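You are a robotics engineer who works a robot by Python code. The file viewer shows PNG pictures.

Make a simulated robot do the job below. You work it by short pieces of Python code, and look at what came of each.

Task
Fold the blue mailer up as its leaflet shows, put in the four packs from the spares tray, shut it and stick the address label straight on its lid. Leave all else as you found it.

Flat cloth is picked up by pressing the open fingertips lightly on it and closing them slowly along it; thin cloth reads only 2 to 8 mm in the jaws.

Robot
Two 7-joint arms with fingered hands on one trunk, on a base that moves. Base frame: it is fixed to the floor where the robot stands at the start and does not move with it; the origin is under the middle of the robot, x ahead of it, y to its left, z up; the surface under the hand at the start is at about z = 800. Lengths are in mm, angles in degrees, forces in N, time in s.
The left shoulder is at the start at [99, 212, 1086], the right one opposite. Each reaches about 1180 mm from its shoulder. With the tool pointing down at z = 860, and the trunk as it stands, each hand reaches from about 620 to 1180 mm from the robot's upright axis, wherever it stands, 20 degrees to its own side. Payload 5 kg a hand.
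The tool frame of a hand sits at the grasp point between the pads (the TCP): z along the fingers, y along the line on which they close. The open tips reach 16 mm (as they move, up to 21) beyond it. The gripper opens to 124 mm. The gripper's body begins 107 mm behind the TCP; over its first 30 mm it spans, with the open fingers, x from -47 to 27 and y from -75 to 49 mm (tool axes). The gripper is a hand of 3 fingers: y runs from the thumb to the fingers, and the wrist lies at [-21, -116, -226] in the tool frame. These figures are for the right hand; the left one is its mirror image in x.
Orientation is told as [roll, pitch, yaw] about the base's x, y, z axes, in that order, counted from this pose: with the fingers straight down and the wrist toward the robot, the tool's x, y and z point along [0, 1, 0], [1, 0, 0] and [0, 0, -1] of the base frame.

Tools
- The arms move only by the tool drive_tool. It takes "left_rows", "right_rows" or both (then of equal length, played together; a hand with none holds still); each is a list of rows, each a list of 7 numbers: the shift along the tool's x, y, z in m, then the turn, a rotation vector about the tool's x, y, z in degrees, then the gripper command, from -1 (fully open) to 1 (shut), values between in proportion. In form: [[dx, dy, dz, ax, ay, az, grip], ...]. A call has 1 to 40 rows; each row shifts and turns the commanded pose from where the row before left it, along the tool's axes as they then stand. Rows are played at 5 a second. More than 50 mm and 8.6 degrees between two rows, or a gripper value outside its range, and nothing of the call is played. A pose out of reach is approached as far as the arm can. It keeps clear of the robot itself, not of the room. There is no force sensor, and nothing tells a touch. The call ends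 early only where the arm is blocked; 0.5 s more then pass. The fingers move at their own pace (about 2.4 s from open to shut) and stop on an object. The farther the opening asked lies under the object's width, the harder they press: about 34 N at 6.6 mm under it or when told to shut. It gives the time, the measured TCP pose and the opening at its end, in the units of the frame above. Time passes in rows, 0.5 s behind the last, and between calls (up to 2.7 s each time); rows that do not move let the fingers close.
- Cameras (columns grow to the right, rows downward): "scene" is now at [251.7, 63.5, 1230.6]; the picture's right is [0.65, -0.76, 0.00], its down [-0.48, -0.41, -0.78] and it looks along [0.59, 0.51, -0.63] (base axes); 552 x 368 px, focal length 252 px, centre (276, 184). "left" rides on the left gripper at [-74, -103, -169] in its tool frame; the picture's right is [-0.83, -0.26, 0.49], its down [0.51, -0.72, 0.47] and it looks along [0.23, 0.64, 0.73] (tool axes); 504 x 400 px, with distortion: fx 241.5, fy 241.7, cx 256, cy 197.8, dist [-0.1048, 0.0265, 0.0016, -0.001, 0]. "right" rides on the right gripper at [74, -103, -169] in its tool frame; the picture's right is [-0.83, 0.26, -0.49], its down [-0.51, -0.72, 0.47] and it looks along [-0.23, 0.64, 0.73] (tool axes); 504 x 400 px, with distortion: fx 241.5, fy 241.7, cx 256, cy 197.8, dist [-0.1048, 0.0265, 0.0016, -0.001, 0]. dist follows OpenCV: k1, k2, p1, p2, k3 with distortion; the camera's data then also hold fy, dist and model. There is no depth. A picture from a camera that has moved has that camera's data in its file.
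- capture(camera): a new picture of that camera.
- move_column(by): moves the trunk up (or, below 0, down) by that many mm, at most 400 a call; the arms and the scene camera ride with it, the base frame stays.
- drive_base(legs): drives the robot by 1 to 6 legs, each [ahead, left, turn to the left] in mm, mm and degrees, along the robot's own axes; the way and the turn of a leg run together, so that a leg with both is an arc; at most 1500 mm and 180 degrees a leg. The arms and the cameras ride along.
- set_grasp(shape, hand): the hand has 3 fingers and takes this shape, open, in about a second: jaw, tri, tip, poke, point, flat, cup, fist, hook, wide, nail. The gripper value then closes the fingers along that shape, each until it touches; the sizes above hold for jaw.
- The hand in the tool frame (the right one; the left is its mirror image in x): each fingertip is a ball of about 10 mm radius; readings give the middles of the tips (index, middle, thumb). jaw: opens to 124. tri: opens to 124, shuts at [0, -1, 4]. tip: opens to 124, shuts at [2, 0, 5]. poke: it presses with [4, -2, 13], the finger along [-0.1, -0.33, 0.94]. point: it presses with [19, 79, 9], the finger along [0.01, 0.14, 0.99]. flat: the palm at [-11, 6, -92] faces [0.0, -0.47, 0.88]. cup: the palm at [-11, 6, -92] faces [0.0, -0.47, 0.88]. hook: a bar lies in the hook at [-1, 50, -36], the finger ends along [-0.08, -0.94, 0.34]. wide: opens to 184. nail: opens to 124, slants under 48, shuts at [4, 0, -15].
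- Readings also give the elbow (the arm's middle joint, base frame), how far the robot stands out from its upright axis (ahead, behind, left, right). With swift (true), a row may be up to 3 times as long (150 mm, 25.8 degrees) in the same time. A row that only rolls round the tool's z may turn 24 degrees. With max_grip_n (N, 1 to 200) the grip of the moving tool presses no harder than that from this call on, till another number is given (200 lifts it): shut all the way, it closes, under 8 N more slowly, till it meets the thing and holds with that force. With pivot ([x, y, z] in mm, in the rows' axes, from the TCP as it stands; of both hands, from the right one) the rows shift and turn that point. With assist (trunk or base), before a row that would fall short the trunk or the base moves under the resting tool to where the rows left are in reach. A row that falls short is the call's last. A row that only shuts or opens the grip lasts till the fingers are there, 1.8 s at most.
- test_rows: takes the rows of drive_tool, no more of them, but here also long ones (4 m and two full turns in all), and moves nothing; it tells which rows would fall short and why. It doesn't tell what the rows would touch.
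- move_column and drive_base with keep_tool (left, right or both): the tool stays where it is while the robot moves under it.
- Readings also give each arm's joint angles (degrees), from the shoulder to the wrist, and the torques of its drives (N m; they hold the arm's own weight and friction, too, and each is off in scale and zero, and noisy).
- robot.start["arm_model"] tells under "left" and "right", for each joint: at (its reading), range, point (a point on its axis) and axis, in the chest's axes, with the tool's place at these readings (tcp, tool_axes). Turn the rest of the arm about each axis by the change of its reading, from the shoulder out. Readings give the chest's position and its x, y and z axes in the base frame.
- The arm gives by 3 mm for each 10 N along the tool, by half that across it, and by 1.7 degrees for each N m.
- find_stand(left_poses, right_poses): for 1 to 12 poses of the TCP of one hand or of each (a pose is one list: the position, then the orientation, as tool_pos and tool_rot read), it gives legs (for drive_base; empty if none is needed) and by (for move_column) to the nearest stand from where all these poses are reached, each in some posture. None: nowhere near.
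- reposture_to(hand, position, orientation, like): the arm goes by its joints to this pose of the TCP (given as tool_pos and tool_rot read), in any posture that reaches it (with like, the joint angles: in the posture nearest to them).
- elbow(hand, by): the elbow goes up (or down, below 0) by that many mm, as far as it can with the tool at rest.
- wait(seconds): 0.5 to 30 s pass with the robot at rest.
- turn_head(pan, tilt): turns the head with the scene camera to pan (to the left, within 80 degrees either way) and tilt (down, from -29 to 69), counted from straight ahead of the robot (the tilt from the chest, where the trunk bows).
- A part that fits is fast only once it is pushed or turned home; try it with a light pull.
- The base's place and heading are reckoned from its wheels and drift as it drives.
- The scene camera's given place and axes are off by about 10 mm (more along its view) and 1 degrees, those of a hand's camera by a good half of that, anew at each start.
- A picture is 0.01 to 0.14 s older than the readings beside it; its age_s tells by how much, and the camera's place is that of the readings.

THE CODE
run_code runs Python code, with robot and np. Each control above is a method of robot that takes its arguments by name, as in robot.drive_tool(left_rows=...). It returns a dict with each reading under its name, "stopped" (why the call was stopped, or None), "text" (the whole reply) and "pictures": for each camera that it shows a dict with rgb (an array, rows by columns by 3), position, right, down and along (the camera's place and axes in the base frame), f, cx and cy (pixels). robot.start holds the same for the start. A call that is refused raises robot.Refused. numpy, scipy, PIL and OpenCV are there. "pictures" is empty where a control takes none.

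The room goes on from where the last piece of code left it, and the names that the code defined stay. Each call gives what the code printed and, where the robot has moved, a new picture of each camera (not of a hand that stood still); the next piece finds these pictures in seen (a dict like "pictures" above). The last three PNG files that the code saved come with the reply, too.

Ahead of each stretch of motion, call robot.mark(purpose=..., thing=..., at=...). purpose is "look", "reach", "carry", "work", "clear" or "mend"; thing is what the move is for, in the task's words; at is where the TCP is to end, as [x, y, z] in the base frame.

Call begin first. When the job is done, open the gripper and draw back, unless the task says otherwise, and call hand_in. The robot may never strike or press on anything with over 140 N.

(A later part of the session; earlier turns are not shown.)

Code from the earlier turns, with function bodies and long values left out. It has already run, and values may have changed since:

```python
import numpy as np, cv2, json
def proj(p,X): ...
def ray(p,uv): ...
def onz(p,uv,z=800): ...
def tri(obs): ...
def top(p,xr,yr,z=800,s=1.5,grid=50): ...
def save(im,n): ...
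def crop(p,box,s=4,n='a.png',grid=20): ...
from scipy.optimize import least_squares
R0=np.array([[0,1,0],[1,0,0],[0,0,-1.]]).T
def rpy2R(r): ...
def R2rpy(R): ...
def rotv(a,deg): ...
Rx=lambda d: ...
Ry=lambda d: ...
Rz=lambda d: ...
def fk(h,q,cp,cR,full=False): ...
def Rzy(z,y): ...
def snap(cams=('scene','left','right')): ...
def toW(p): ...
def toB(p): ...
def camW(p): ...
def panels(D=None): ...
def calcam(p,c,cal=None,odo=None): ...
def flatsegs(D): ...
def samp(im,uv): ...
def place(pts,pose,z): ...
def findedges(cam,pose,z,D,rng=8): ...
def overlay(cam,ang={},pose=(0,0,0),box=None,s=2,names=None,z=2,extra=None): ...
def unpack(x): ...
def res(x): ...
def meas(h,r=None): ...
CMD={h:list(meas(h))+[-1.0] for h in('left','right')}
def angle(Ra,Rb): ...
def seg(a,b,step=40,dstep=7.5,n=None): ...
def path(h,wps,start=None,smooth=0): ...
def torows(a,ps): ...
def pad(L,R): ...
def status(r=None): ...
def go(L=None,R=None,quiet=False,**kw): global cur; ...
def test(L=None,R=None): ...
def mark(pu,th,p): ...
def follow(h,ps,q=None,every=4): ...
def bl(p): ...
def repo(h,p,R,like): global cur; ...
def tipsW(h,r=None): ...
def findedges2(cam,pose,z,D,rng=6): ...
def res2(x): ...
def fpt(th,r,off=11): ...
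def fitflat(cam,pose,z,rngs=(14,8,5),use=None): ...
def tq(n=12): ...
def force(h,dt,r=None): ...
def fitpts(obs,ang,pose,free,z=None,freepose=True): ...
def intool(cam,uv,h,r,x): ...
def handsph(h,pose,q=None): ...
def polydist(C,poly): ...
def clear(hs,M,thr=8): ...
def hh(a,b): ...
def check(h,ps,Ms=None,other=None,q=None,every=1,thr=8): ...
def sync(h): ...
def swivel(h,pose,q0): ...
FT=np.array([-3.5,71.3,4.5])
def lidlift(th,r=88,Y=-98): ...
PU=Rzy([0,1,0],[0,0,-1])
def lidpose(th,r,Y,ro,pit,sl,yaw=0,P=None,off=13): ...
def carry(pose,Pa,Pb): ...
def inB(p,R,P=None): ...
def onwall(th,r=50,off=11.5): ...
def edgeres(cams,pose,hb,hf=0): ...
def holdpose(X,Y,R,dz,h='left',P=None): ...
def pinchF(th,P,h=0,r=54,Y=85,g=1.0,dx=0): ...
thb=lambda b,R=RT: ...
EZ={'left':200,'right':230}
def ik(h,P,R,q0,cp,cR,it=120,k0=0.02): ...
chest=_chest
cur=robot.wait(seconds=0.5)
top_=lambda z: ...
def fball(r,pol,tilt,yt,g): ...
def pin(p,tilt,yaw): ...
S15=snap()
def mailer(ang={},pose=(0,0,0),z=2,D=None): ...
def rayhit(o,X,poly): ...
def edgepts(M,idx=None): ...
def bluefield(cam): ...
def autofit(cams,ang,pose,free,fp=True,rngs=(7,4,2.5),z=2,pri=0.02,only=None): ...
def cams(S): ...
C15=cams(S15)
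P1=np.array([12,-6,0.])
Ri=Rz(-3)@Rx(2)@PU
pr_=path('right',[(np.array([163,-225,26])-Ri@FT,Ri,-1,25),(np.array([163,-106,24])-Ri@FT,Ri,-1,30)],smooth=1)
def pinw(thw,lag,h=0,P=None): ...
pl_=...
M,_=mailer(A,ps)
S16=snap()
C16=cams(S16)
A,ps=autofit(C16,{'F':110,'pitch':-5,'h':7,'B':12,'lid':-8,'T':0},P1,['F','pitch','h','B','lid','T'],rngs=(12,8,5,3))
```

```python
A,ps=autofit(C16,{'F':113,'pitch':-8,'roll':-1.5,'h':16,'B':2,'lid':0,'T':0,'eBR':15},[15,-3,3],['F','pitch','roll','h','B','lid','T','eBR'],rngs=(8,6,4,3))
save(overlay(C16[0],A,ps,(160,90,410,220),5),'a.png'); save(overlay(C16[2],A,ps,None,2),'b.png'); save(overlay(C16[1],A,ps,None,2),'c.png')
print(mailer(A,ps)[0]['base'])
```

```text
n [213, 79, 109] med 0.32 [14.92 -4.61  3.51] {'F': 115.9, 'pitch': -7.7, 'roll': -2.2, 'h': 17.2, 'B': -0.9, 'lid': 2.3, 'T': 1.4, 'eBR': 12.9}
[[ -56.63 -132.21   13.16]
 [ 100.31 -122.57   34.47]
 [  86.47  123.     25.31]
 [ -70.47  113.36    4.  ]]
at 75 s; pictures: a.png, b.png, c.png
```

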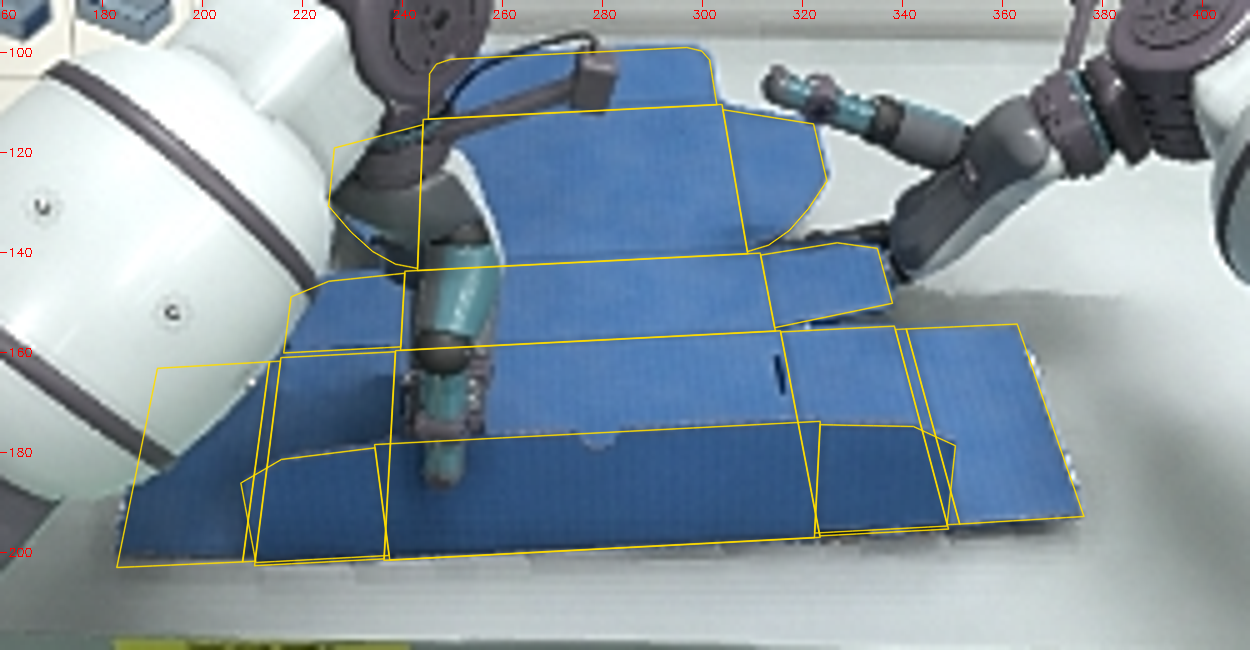

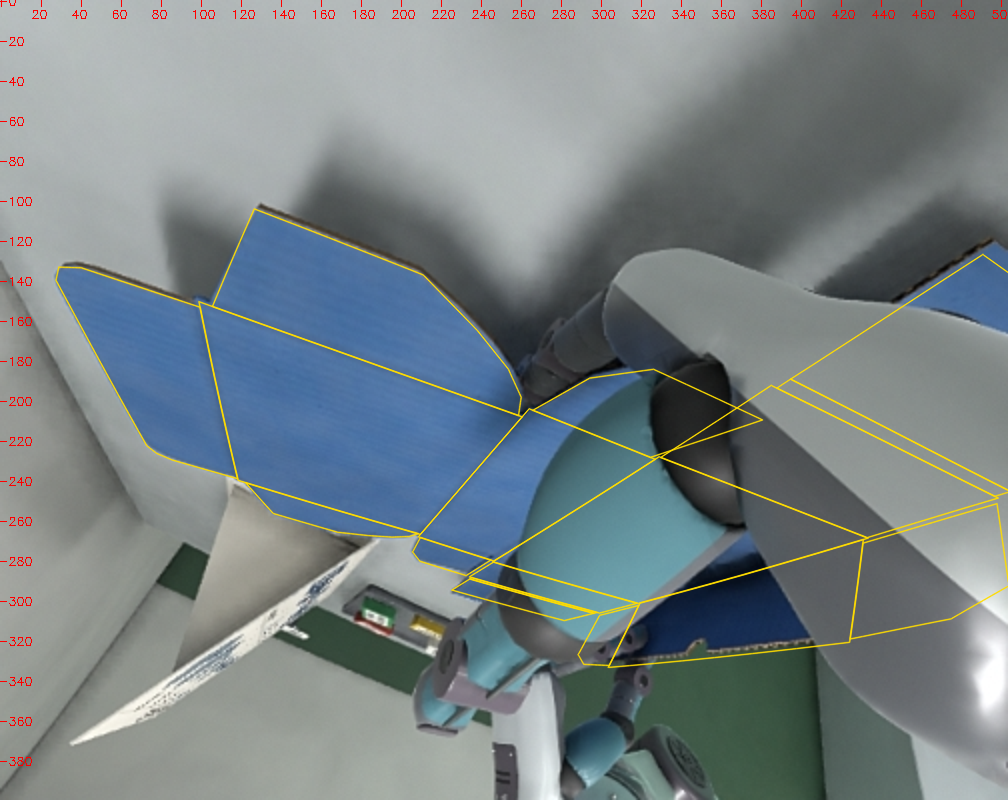

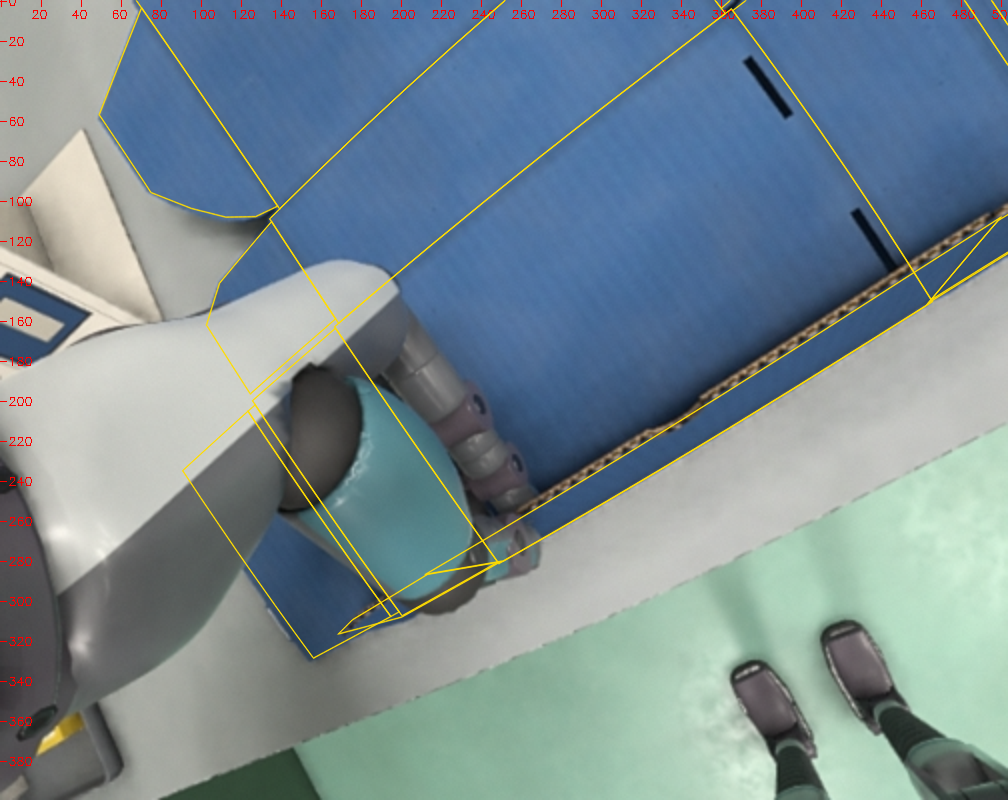

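```python
POSE=np.array([15,-4.6,3.5])
RL=Rx(-1.0)@Ry(-33)@Rz(-90)@R0
def holdpose(X,Y,R,dz,h='left',P=None):
    t=np.array([[-9.5,71.4,4.4],[15,71.6,4.8],[-0.2,-71.4,2.4]])*([1,1,1] if h=='left' else [-1,1,1])
    w=t@R.T; z=12-min(w[0,2],w[1,2])
    return inB([X,Y,z+dz],R,P)+[-1.0]
h1=holdpose(8,28,RL,-7); EZ['left']=200
check('left',[h1],mailer({'F':93,'B':118,'lid':2},POSE)[0],q=[84,45,-68,110,50,-50,-25],thr=15)
a=pinw(104,10,1); b=pinw(96,8,2); g50=1-50/62
h0=holdpose(8,28,RL,32)
pl_=path('left',[[a[0],a[1],1,14,6],[b[0],b[1],g50,14,6],[b[0],b[1],g50,1,1,2],(b[0]+[8,-3,45],Rz(-3)@Ry(8)@R0,g50,18),(np.array([0,50,125]),Rz(-50)@Ry(-8)@R0,-1,20,8),(h0[0]+[0,0,25],h0[1],-1,20,8),(h0[0],h0[1],-1,15)],smooth=2)
M=mailer({'F':93,'pitch':-8,'h':14},POSE)[0]
check('left',pl_,M,handsph('right',CMD['right']),every=2)
test(L=pl_)
```

```text
0 [ 87.  40. -70. 103.  58. -45. -37.]  41 base/idx:-8 base/mid:5 base/thb:-5 F/idx:10 F/thb:11 F/palm1:8 lid/wrist:3 T/wrist:2 dL/wrist:3 oL/thb:12 table/idx:-4
0 [  90.   30.  -58.   94.   59. -101.   52.]  14  | hands palm1/thb:195
2 [ 89.  34. -60. 104.  52. -97.  57.]  18 F/thb:-10 | hands idx/mid:206
4 [ 88.  35. -61. 108.  48. -95.  59.]  20 F/thb:-2 | hands idx/mid:208
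6 [ 88.  36. -59. 109.  46. -95.  58.]  20 F/thb:-5 | hands idx/mid:212
8 [ 88.  36. -57. 111.  45. -93.  54.]  22  | hands idx/thb:207
10 [ 87.  37. -55. 111.  47. -85.  43.]  30  | hands idx/thb:190
12 [ 86.  39. -54. 110.  52. -76.  29.]  34  | hands mid/thb:172
14 [ 86.  39. -53. 108.  59. -68.  13.]  36  | hands mid/thb:148
16 [ 86.  39. -54. 106.  63. -63.  -3.]  38  | hands mid/thb:131
18 [ 86.  39. -57. 106.  62. -59. -17.]  38  | hands mid/thb:127
20 [ 87.  39. -60. 106.  61. -55. -30.]  38  | hands mid/mid:121
22 [ 87.  39. -63. 105.  60. -52. -37.]  39  | hands mid/mid:112
23 [ 87.  39. -65. 105.  60. -50. -38.]  39  | hands mid/mid:108
24 rows: every row is in reach
left fingertips at the last pose, as now bent (base frame): [[631.0, 149.0, 846.0], [647.0, 155.0, 861.0], [632.0, 166.0, 849.0]]
at 77 s; pictures: scene
```

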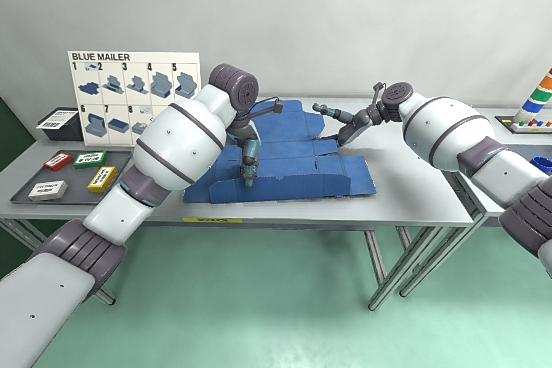

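```python
mark('reach','blue mailer: hold the floor panel',h0[0])
go(L=pl_)
S17=snap(); C17=cams(S17)
A,ps=autofit(C17,{'F':93,'pitch':-7,'roll':-2,'h':14,'B':0,'lid':0,'T':0,'eBR':12},POSE,['F','pitch','roll','h','B','lid','T','eBR'],rngs=(10,6,4,3))
save(overlay(C17[0],A,ps,(160,90,410,220),5),'a.png'); save(overlay(C17[1],A,ps,None,2),'c.png')
print(mailer(A,ps)[0]['base'],tipsW('left'))
```

```text
t 82.5 stopped None
left W [21.  23.8 51.9] err [-0.2  0.   0.3] rot err [ 0.3 -0.3 -0.1] open 123.9 q [ 80.  36. -55. 105.  57. -56. -42.] elb [-363.  471.  158.]
right W [ 167.1 -113.3   95.1] err [ 0.9 -0.1  0. ] rot err [0.1 0.1 0. ] open 122.2 q [ 95.  32. -62.  53. 119. -73. 100.] elb [-298. -433.  233.]
n [268, 122, 78] med 0.27 [15.63  4.99  2.05] {'F': 85.2, 'pitch': -0.5, 'roll': -6.1, 'h': 22.3, 'B': -4.0, 'lid': 18.3, 'T': -43.2, 'eBR': 11.4}
[[ -59.4  -120.15   36.61]
 [  99.17 -114.49   37.99]
 [  90.66  130.13   12.04]
 [ -67.91  124.46   10.67]] [[ 20.21 -47.72  44.29]
 [ 40.77 -47.44  57.67]
 [ 17.34  94.93  49.33]]
at 83 s; pictures: scene, right, left, a.png, c.png
```

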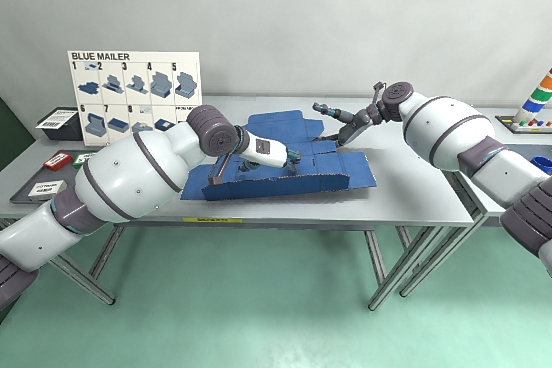

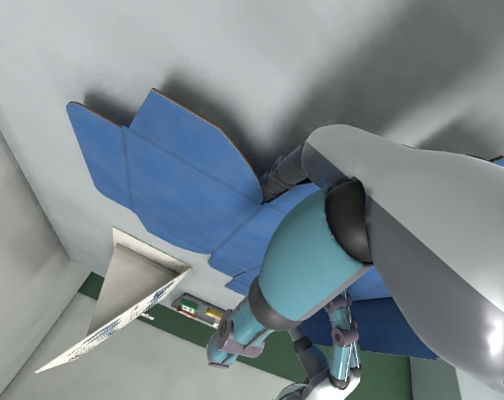

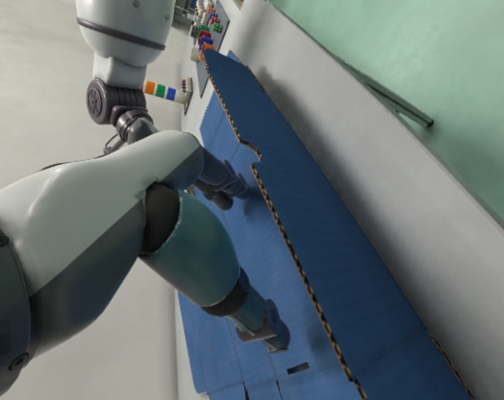

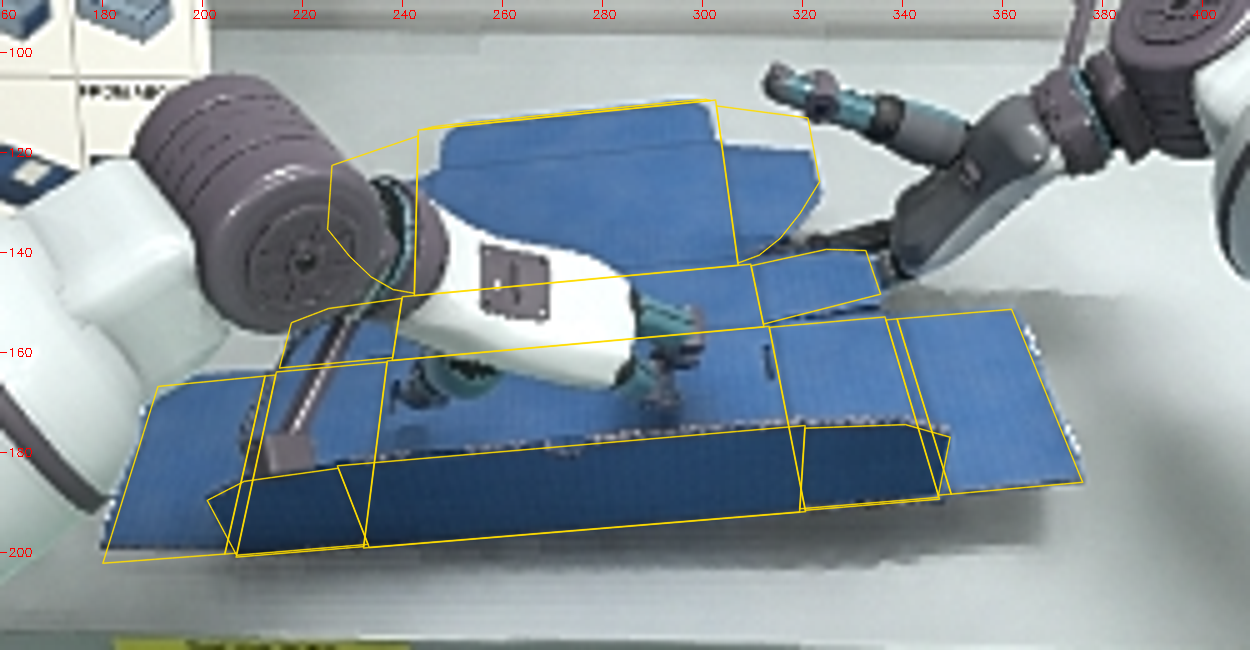

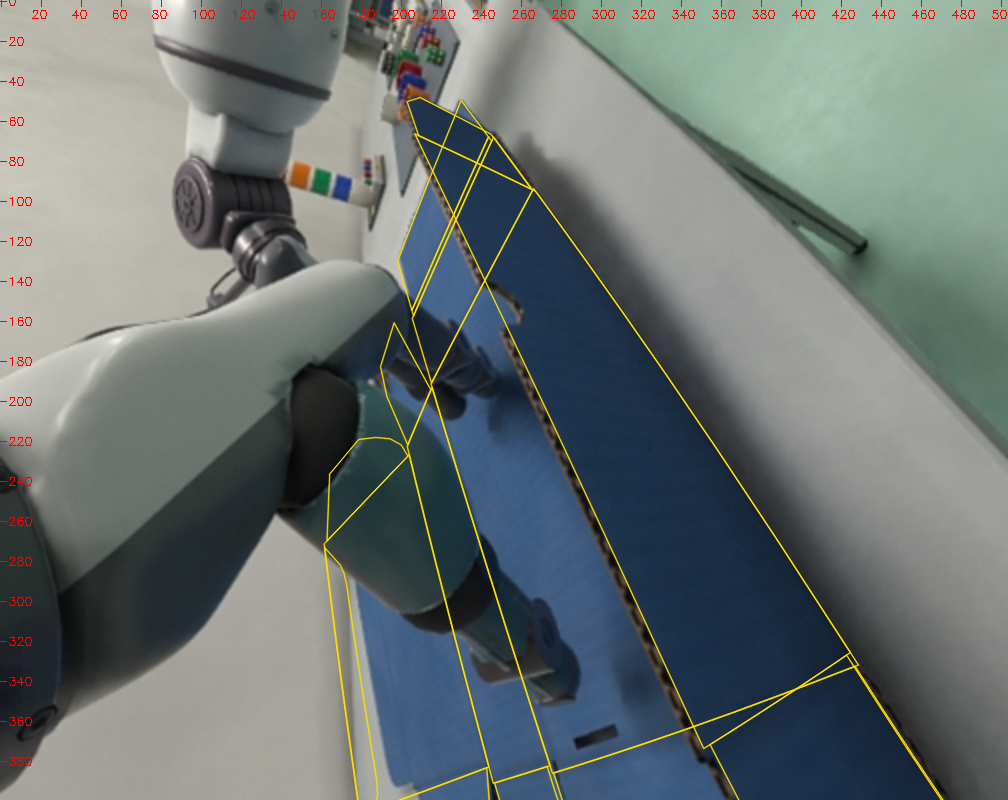

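```python
POSE=np.array([15.6,3,2.0])
h1=holdpose(8,26,RL,-6)
pl_=path('left',[(h1[0],h1[1],-1,6)])
c=CMD['right']
pr_=[list(c)]+path('right',[(c[0]+[0,18,-1],None,-1,5)])
mark('work','blue mailer: hold the floor panel',h1[0])
go(L=pl_,R=pr_)
S18=snap(); C18=cams(S18)
A,ps=autofit(C18,{'F':86,'B':27,'lid':-3,'T':0,'eBR':20},POSE,['F','B','lid','eBR','pitch','roll','h'],rngs=(10,6,4,3))
save(overlay(C18[0],A,ps,(160,70,410,220),5),'a.png'); save(overlay(C18[2],A,ps,None,2),'b.png'); save(overlay(C18[1],A,ps,None,2),'c.png')
print(tipsW('left'),tipsW('right'))
```

```text
t 84.4 stopped None
left W [22.  28.2 21.4] err [-0.7 -1.1  7.8] rot err [-0.1 -0.6  0. ] open 118.8 q [ 78.  37. -56. 103.  58. -53. -46.] elb [-375.  474.  144.]
right W [165.3 -96.4  92.7] err [-0.9 -1.2 -1.4] rot err [-0.  -0.2 -0.1] open 122.3 q [ 94.  31. -62.  54. 118. -71. 101.] elb [-299. -431.  232.]
n [184, 138, 54] med 0.27 [15.64  8.66  4.38] {'F': 84.9, 'B': 14.1, 'lid': 5.3, 'eBR': -4.2, 'pitch': -4.2, 'roll': 0.6, 'h': 4.7}
[[ 21.57 -43.7   16.38]
 [ 39.95 -43.54  27.76]
 [ 21.38 100.04  17.91]] [[175.37 -91.01  21.1 ]
 [151.37 -88.78  17.53]
 [164.78 -96.22 164.55]]
at 84 s; pictures: scene, right, left, a.png, b.png, c.png
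```

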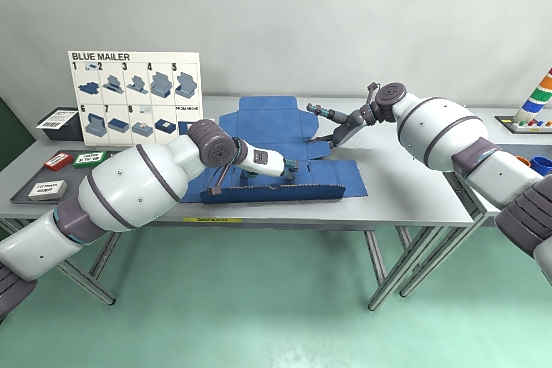

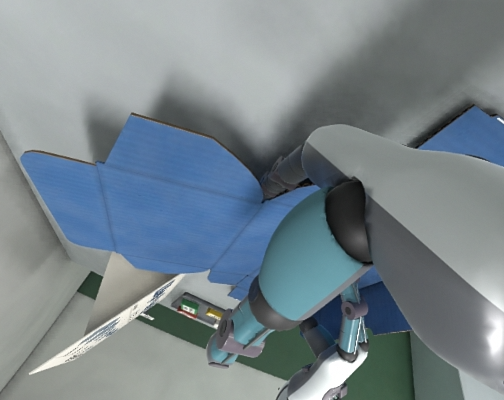

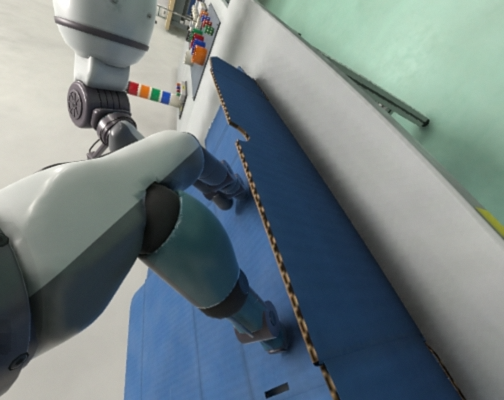

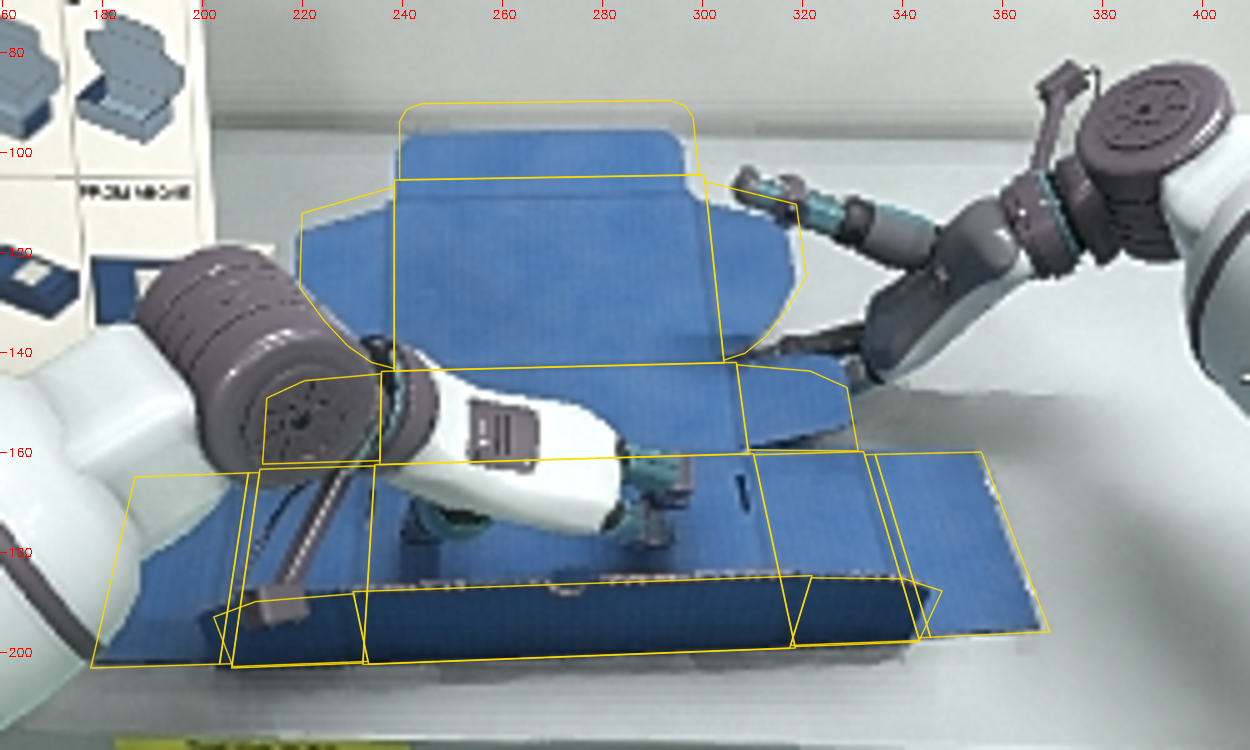

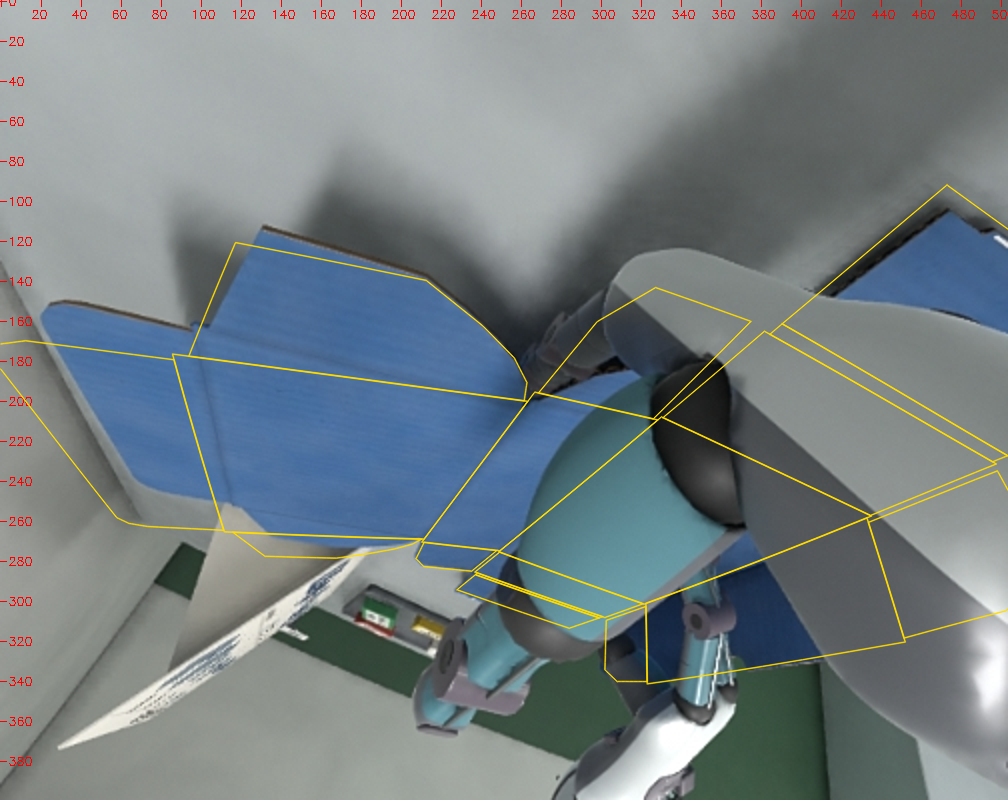

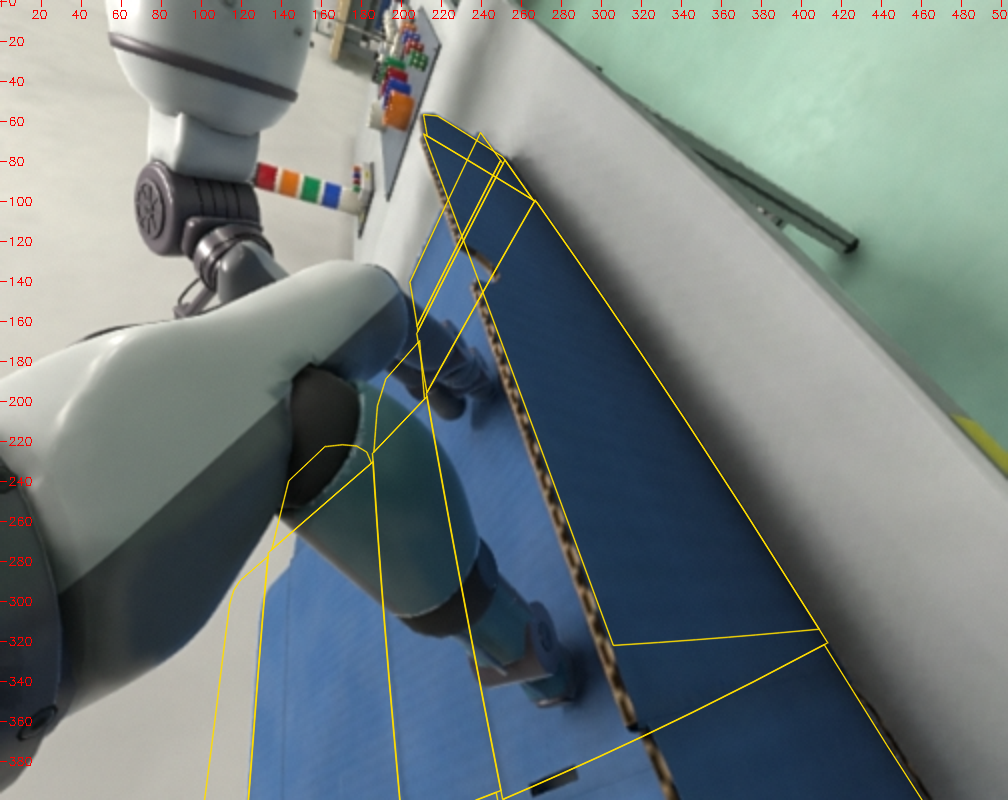

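```python
POSE=np.array([15.6,8.7,4.4])
LW=[(24,64,-104,4,2,0,-7),(35,67,-99,16,6,0,-7),(47,70,-98,30,10,0,-7),(60,71,-98,45,16,3,-4),(75,70,-98,58,18,6,-2),(90,69,-98,66,18,10,0),(100,68,-98,72,17,13,0),(107,67,-98,75,16,14,0)]
pr_=[list(CMD['right'])]*4+path('right',[lidpose(*w,P=POSE)+[9,6] for w in LW],smooth=1)
pl_=path('left',[(CMD['left'][0]+[0,0,-13],None,-1,3.5)])
hl=handsph('left',list(meas('left'))+[-1],cur['left_joint angles'])
check('right',[lidpose(*w,P=POSE) for w in LW],[mailer({'F':86,'B':w[0]+3},POSE)[0] for w in LW],hl,thr=5)
print(len(pr_),clear(hl,mailer({'F':86,'B':112},POSE)[0],30))
mark('work','blue mailer: fold the back wall up',pr_[-1][0])
go(L=pl_,R=pr_)
S19=snap(); C19=cams(S19)
A,ps=autofit(C19,{'F':86,'B':110,'lid':0,'T':0,'eBR':0},POSE,['F','B','lid','eBR'],rngs=(10,6,4,3))
save(overlay(C19[0],A,ps,(160,40,410,220),5),'a.png'); save(overlay(C19[2],A,ps,None,2),'b.png'); save(overlay(C19[1],A,ps,None,2),'c.png')
```

```text
0 [ 97.  33. -69.  56. 124. -66.  96.]  40 B/idx:2 B/mid:1 eBR/idx:-5 eBR/mid:-13 dR/idx:0 table/mid:-5 | hands mid/mid:101
1 [ 96.  38. -73.  64. 131. -55.  85.]  33 B/idx:3 B/mid:1 lid/idx:4 eBR/idx:-3 eBR/mid:-15 dR/idx:-1 table/mid:3 | hands mid/mid:97
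2 [ 94.  42. -76.  70. 140. -46.  67.]  24 B/idx:5 B/mid:2 lid/idx:5 eBR/idx:-1 eBR/mid:-15 dR/idx:-1 table/mid:11 | hands mid/mid:94
3 [ 92.  42. -74.  69. 147. -49.  44.]  17 B/mid:2 eBR/mid:-12 eBR/palm2:5 dR/idx:1 | hands mid/mid:88
4 [ 90.  43. -72.  71. 148. -49.  29.]  16 B/mid:1 eBR/mid:-5 dR/idx:4 | hands mid/mid:78
5 [ 91.  45. -73.  74. 147. -48.  22.]  17 B/mid:-0 eBR/mid:1 | hands mid/mid:67
6 [ 91.  48. -74.  79. 146. -44.  17.]  18 B/mid:-1 eBR/mid:4 | hands mid/mid:58
7 [ 90.  49. -75.  81. 146. -41.  14.]  18 B/mid:-2 eBR/mid:4 | hands mid/mid:52
24 base/idx:1 base/mid:14 base/thb:3 F/idx:20 F/thb:24 F/palm1:19 lid/wrist:26 T/wrist:26 dL/wrist:27 oL/thb:24 table/idx:4
t 89.7 stopped None
left W [22.4 27.2 15.3] err [-0.3 -2.1 14.7] rot err [-1.3 -1.   0.3] open 111.3 q [ 77.  37. -56. 103.  58. -51. -46.] elb [-376.  473.  141.]
right W [  31.1 -105.6  101. ] err [-1.5  1.   5.1] rot err [ 0.1 -0.4 -0.2] open 120.9 q [ 71.  40. -41.  81. 116. -54.  30.] elb [-417. -504.  134.]
n [204, 104, 199] med 0.47 [13.74 16.14  3.75] {'F': 83.9, 'B': 114.1, 'lid': -12.0, 'eBR': -6.7}
at 90 s; pictures: scene, right, left, a.png, b.png, c.png
```

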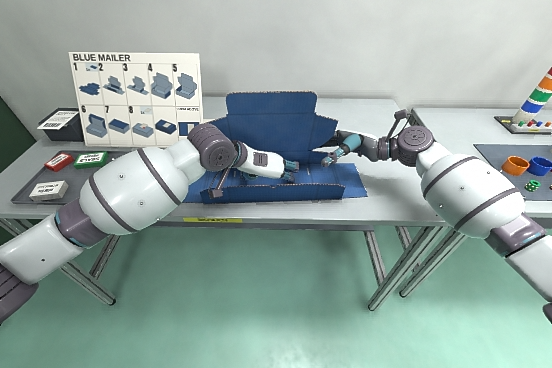

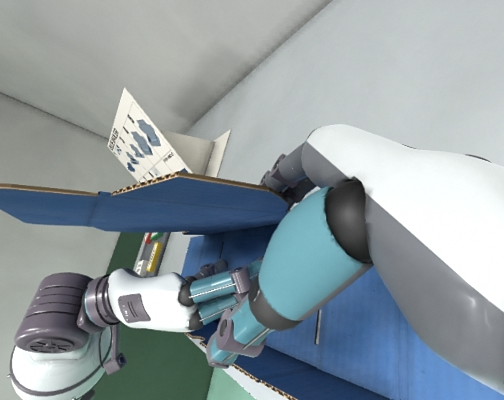

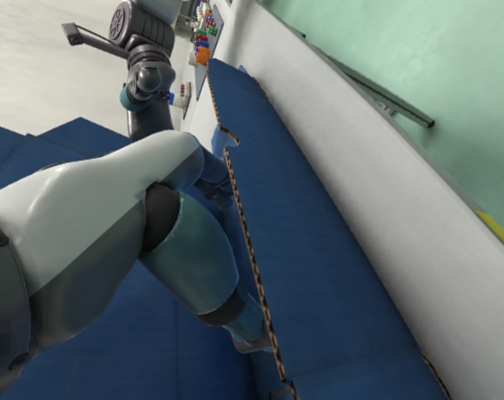

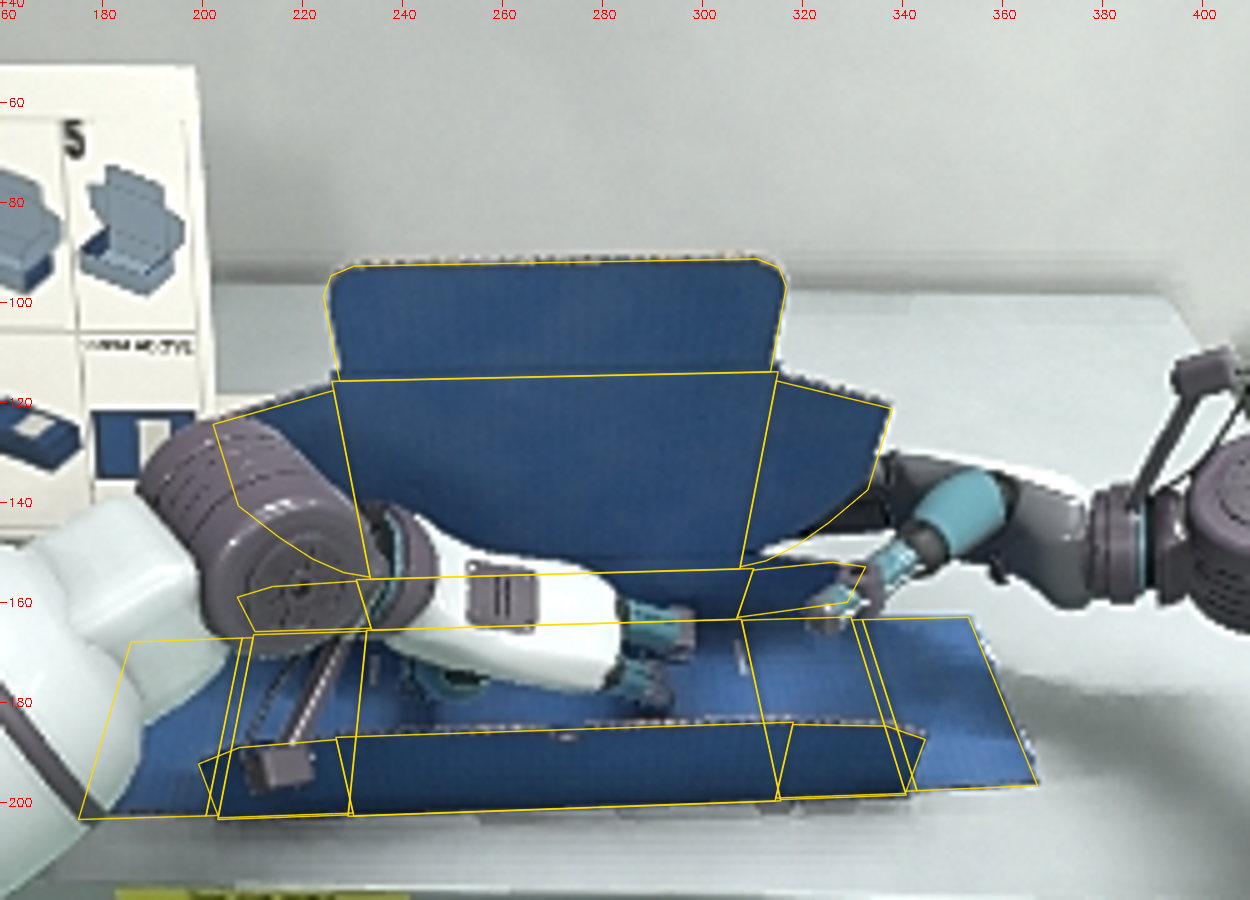

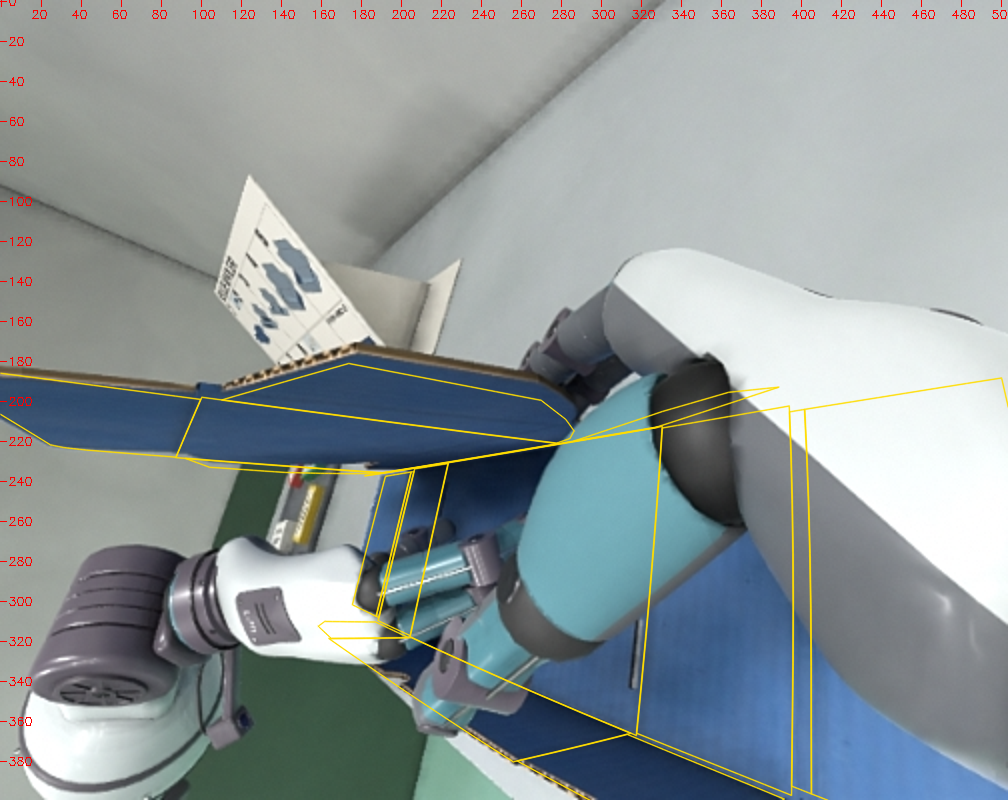

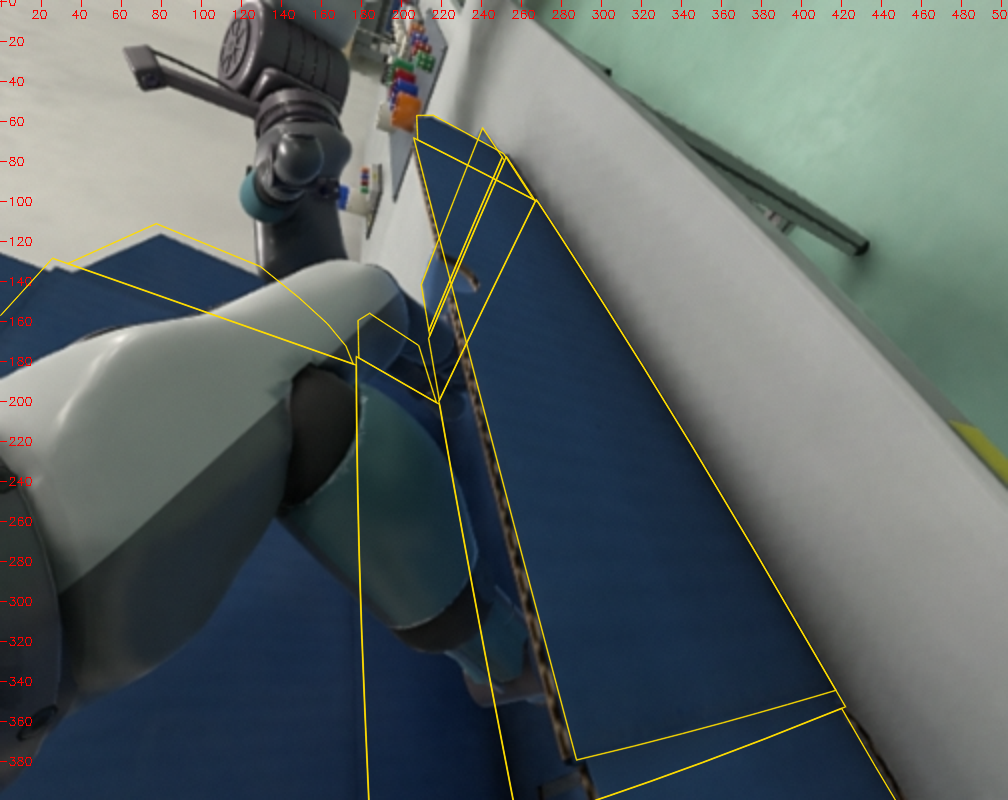

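```python
A,ps=autofit(C19,{'F':86,'B':104,'lid':1,'T':0,'eBR':3},[14,15,3.8],['F','B','lid','eBR','dR','T'],rngs=(5,4,3),pri=0.1)
save(overlay(C19[0],A,ps,(160,70,410,220),5),'a.png'); save(overlay(C19[2],A,ps,(0,130,504,400),2),'b.png')
print(tipsW('right'),cur['right_joint torques'],fk('right',cur['right_joint angles'],*chest(),True)[2][3:6])
M,T=mailer(A,ps); print((tipsW('right')-T['B'][1])@T['B'][0])
```

```text
n [206, 103, 182] med 0.4 [13.77 15.63  3.77] {'F': 84.0, 'B': 112.7, 'lid': -11.6, 'eBR': -4.5, 'dR': -1.8, 'T': 5.2}
[[  95.78  -79.45   86.98]
 [  91.12  -85.25   65.52]
 [ -35.41 -122.99  121.98]] [34.39, 15.28, 14.18, 12.24, 0.81, -0.44, 0.19] [[-420.28 -503.19  135.23]
 [-277.97 -472.66  126.47]
 [  -3.82 -353.27  153.02]]
[[ 159.16 -100.26  -29.4 ]
 [ 141.32 -105.74  -16.46]
 [ 243.16 -135.09   80.43]]
at 90 s; pictures: a.png, b.png
```

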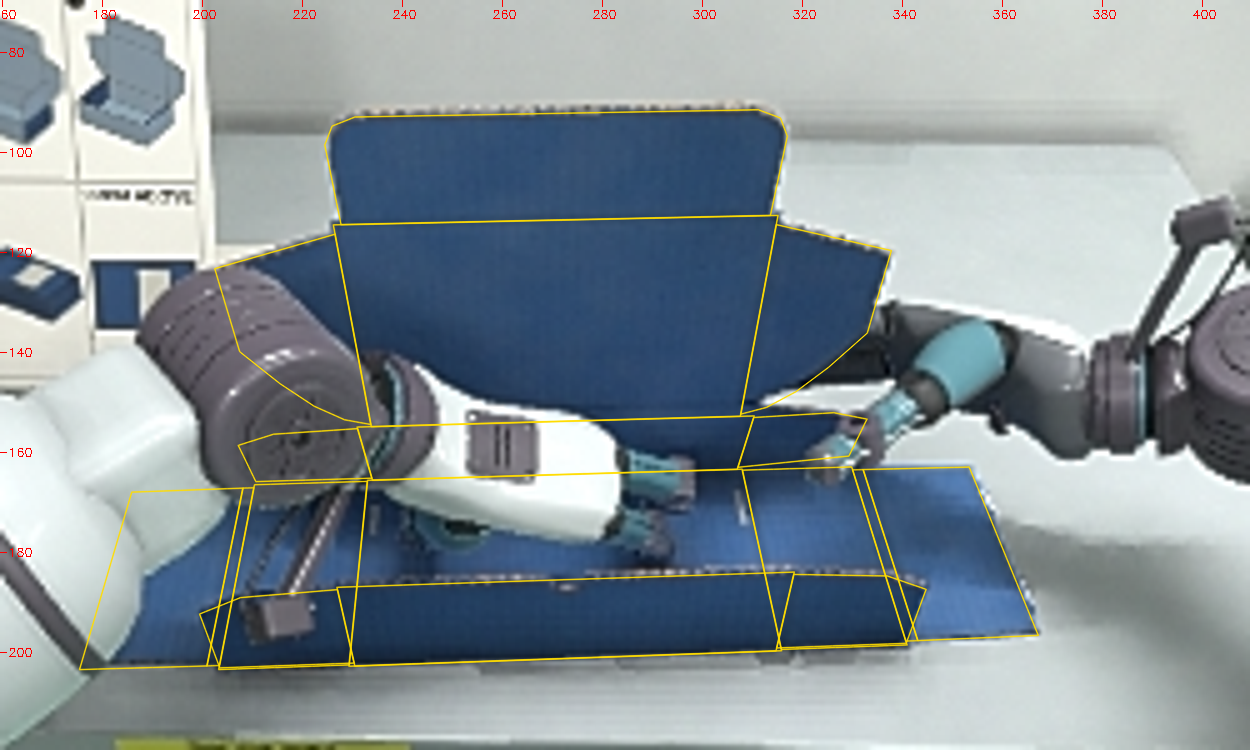

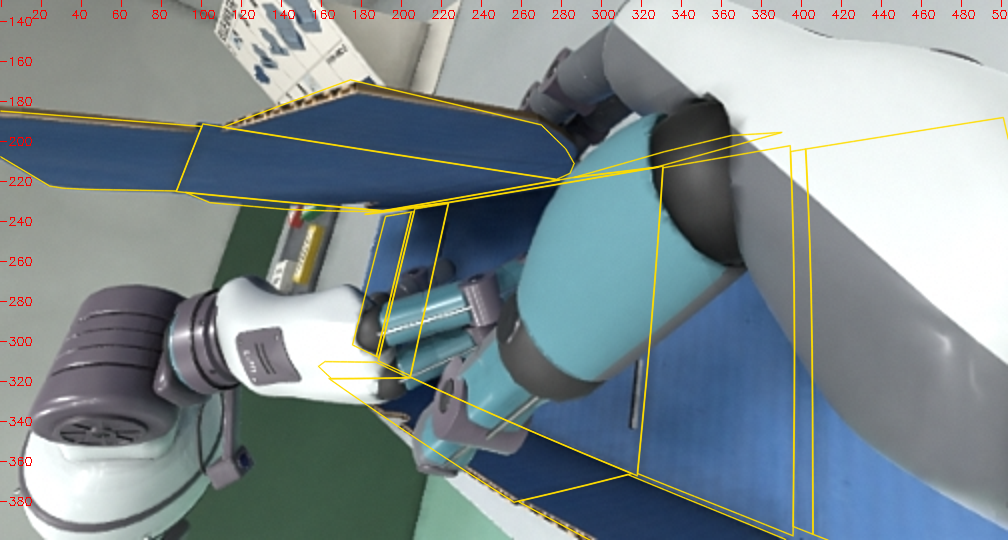

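```python
P0=POSE.copy(); POSE=np.array([13.8,15.6,3.8])
w=[lidpose(116,66,-97,79,15,16,0,P=P0)+[5,5]]
w+=[lidpose(*a,P=POSE)+[12,6] for a in [(100,68,-108,73,15,16,0),(80,66,-120,67,14,18,0),(72,52,-165,62,12,20,0)]]
pr_=path('right',w[:1]); pr_+=[pr_[-1]]+path('right',w[1:],start=pr_[-1],smooth=1)
check('right',[w[-1][:3]],mailer({'F':85,'B':86,'lid':-8},POSE)[0],handsph('left',list(meas('left'))+[-1]),thr=20)
mark('work','blue mailer: fold the back wall up',w[0][0])
go(R=pr_)
S20=snap(); C20=cams(S20)
A,ps=autofit(C20,{'F':85,'B':87,'lid':-6,'T':0,'eBR':5},POSE,['F','B','lid','eBR','T'],rngs=(10,6,4,3),pri=.05)
save(overlay(C20[0],A,ps,(160,40,410,220),5),'a.png'); save(overlay(C20[2],A,ps,None,2),'b.png')
```

```text
0 [ 89.  48. -68.  77. 125. -46.  40.]  39 eBR/idx:15 eBR/mid:9 table/mid:26 | hands thb/mid:97
t 93.8 stopped None
left W [22.3 27.1 15.3] err [-0.4 -2.1 14.7] rot err [-1.3 -1.   0.2] open 111.3 q [ 77.  37. -56. 103.  58. -51. -46.] elb [-380.  476.  140.]
right W [  74.7 -152.    87.2] err [ 1.1 -0.2 -0.1] rot err [ 0.  0. -0.] open 121.3 q [ 78.  43. -48.  77. 109. -55.  46.] elb [-400. -518.  173.]
n [232, 110, 87] med 0.33 [13.87 15.56  3.82] {'F': 83.8, 'B': 81.7, 'lid': -18.8, 'eBR': 5.4, 'T': 3.3}
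at 94 s; pictures: scene, right, a.png, b.png
```

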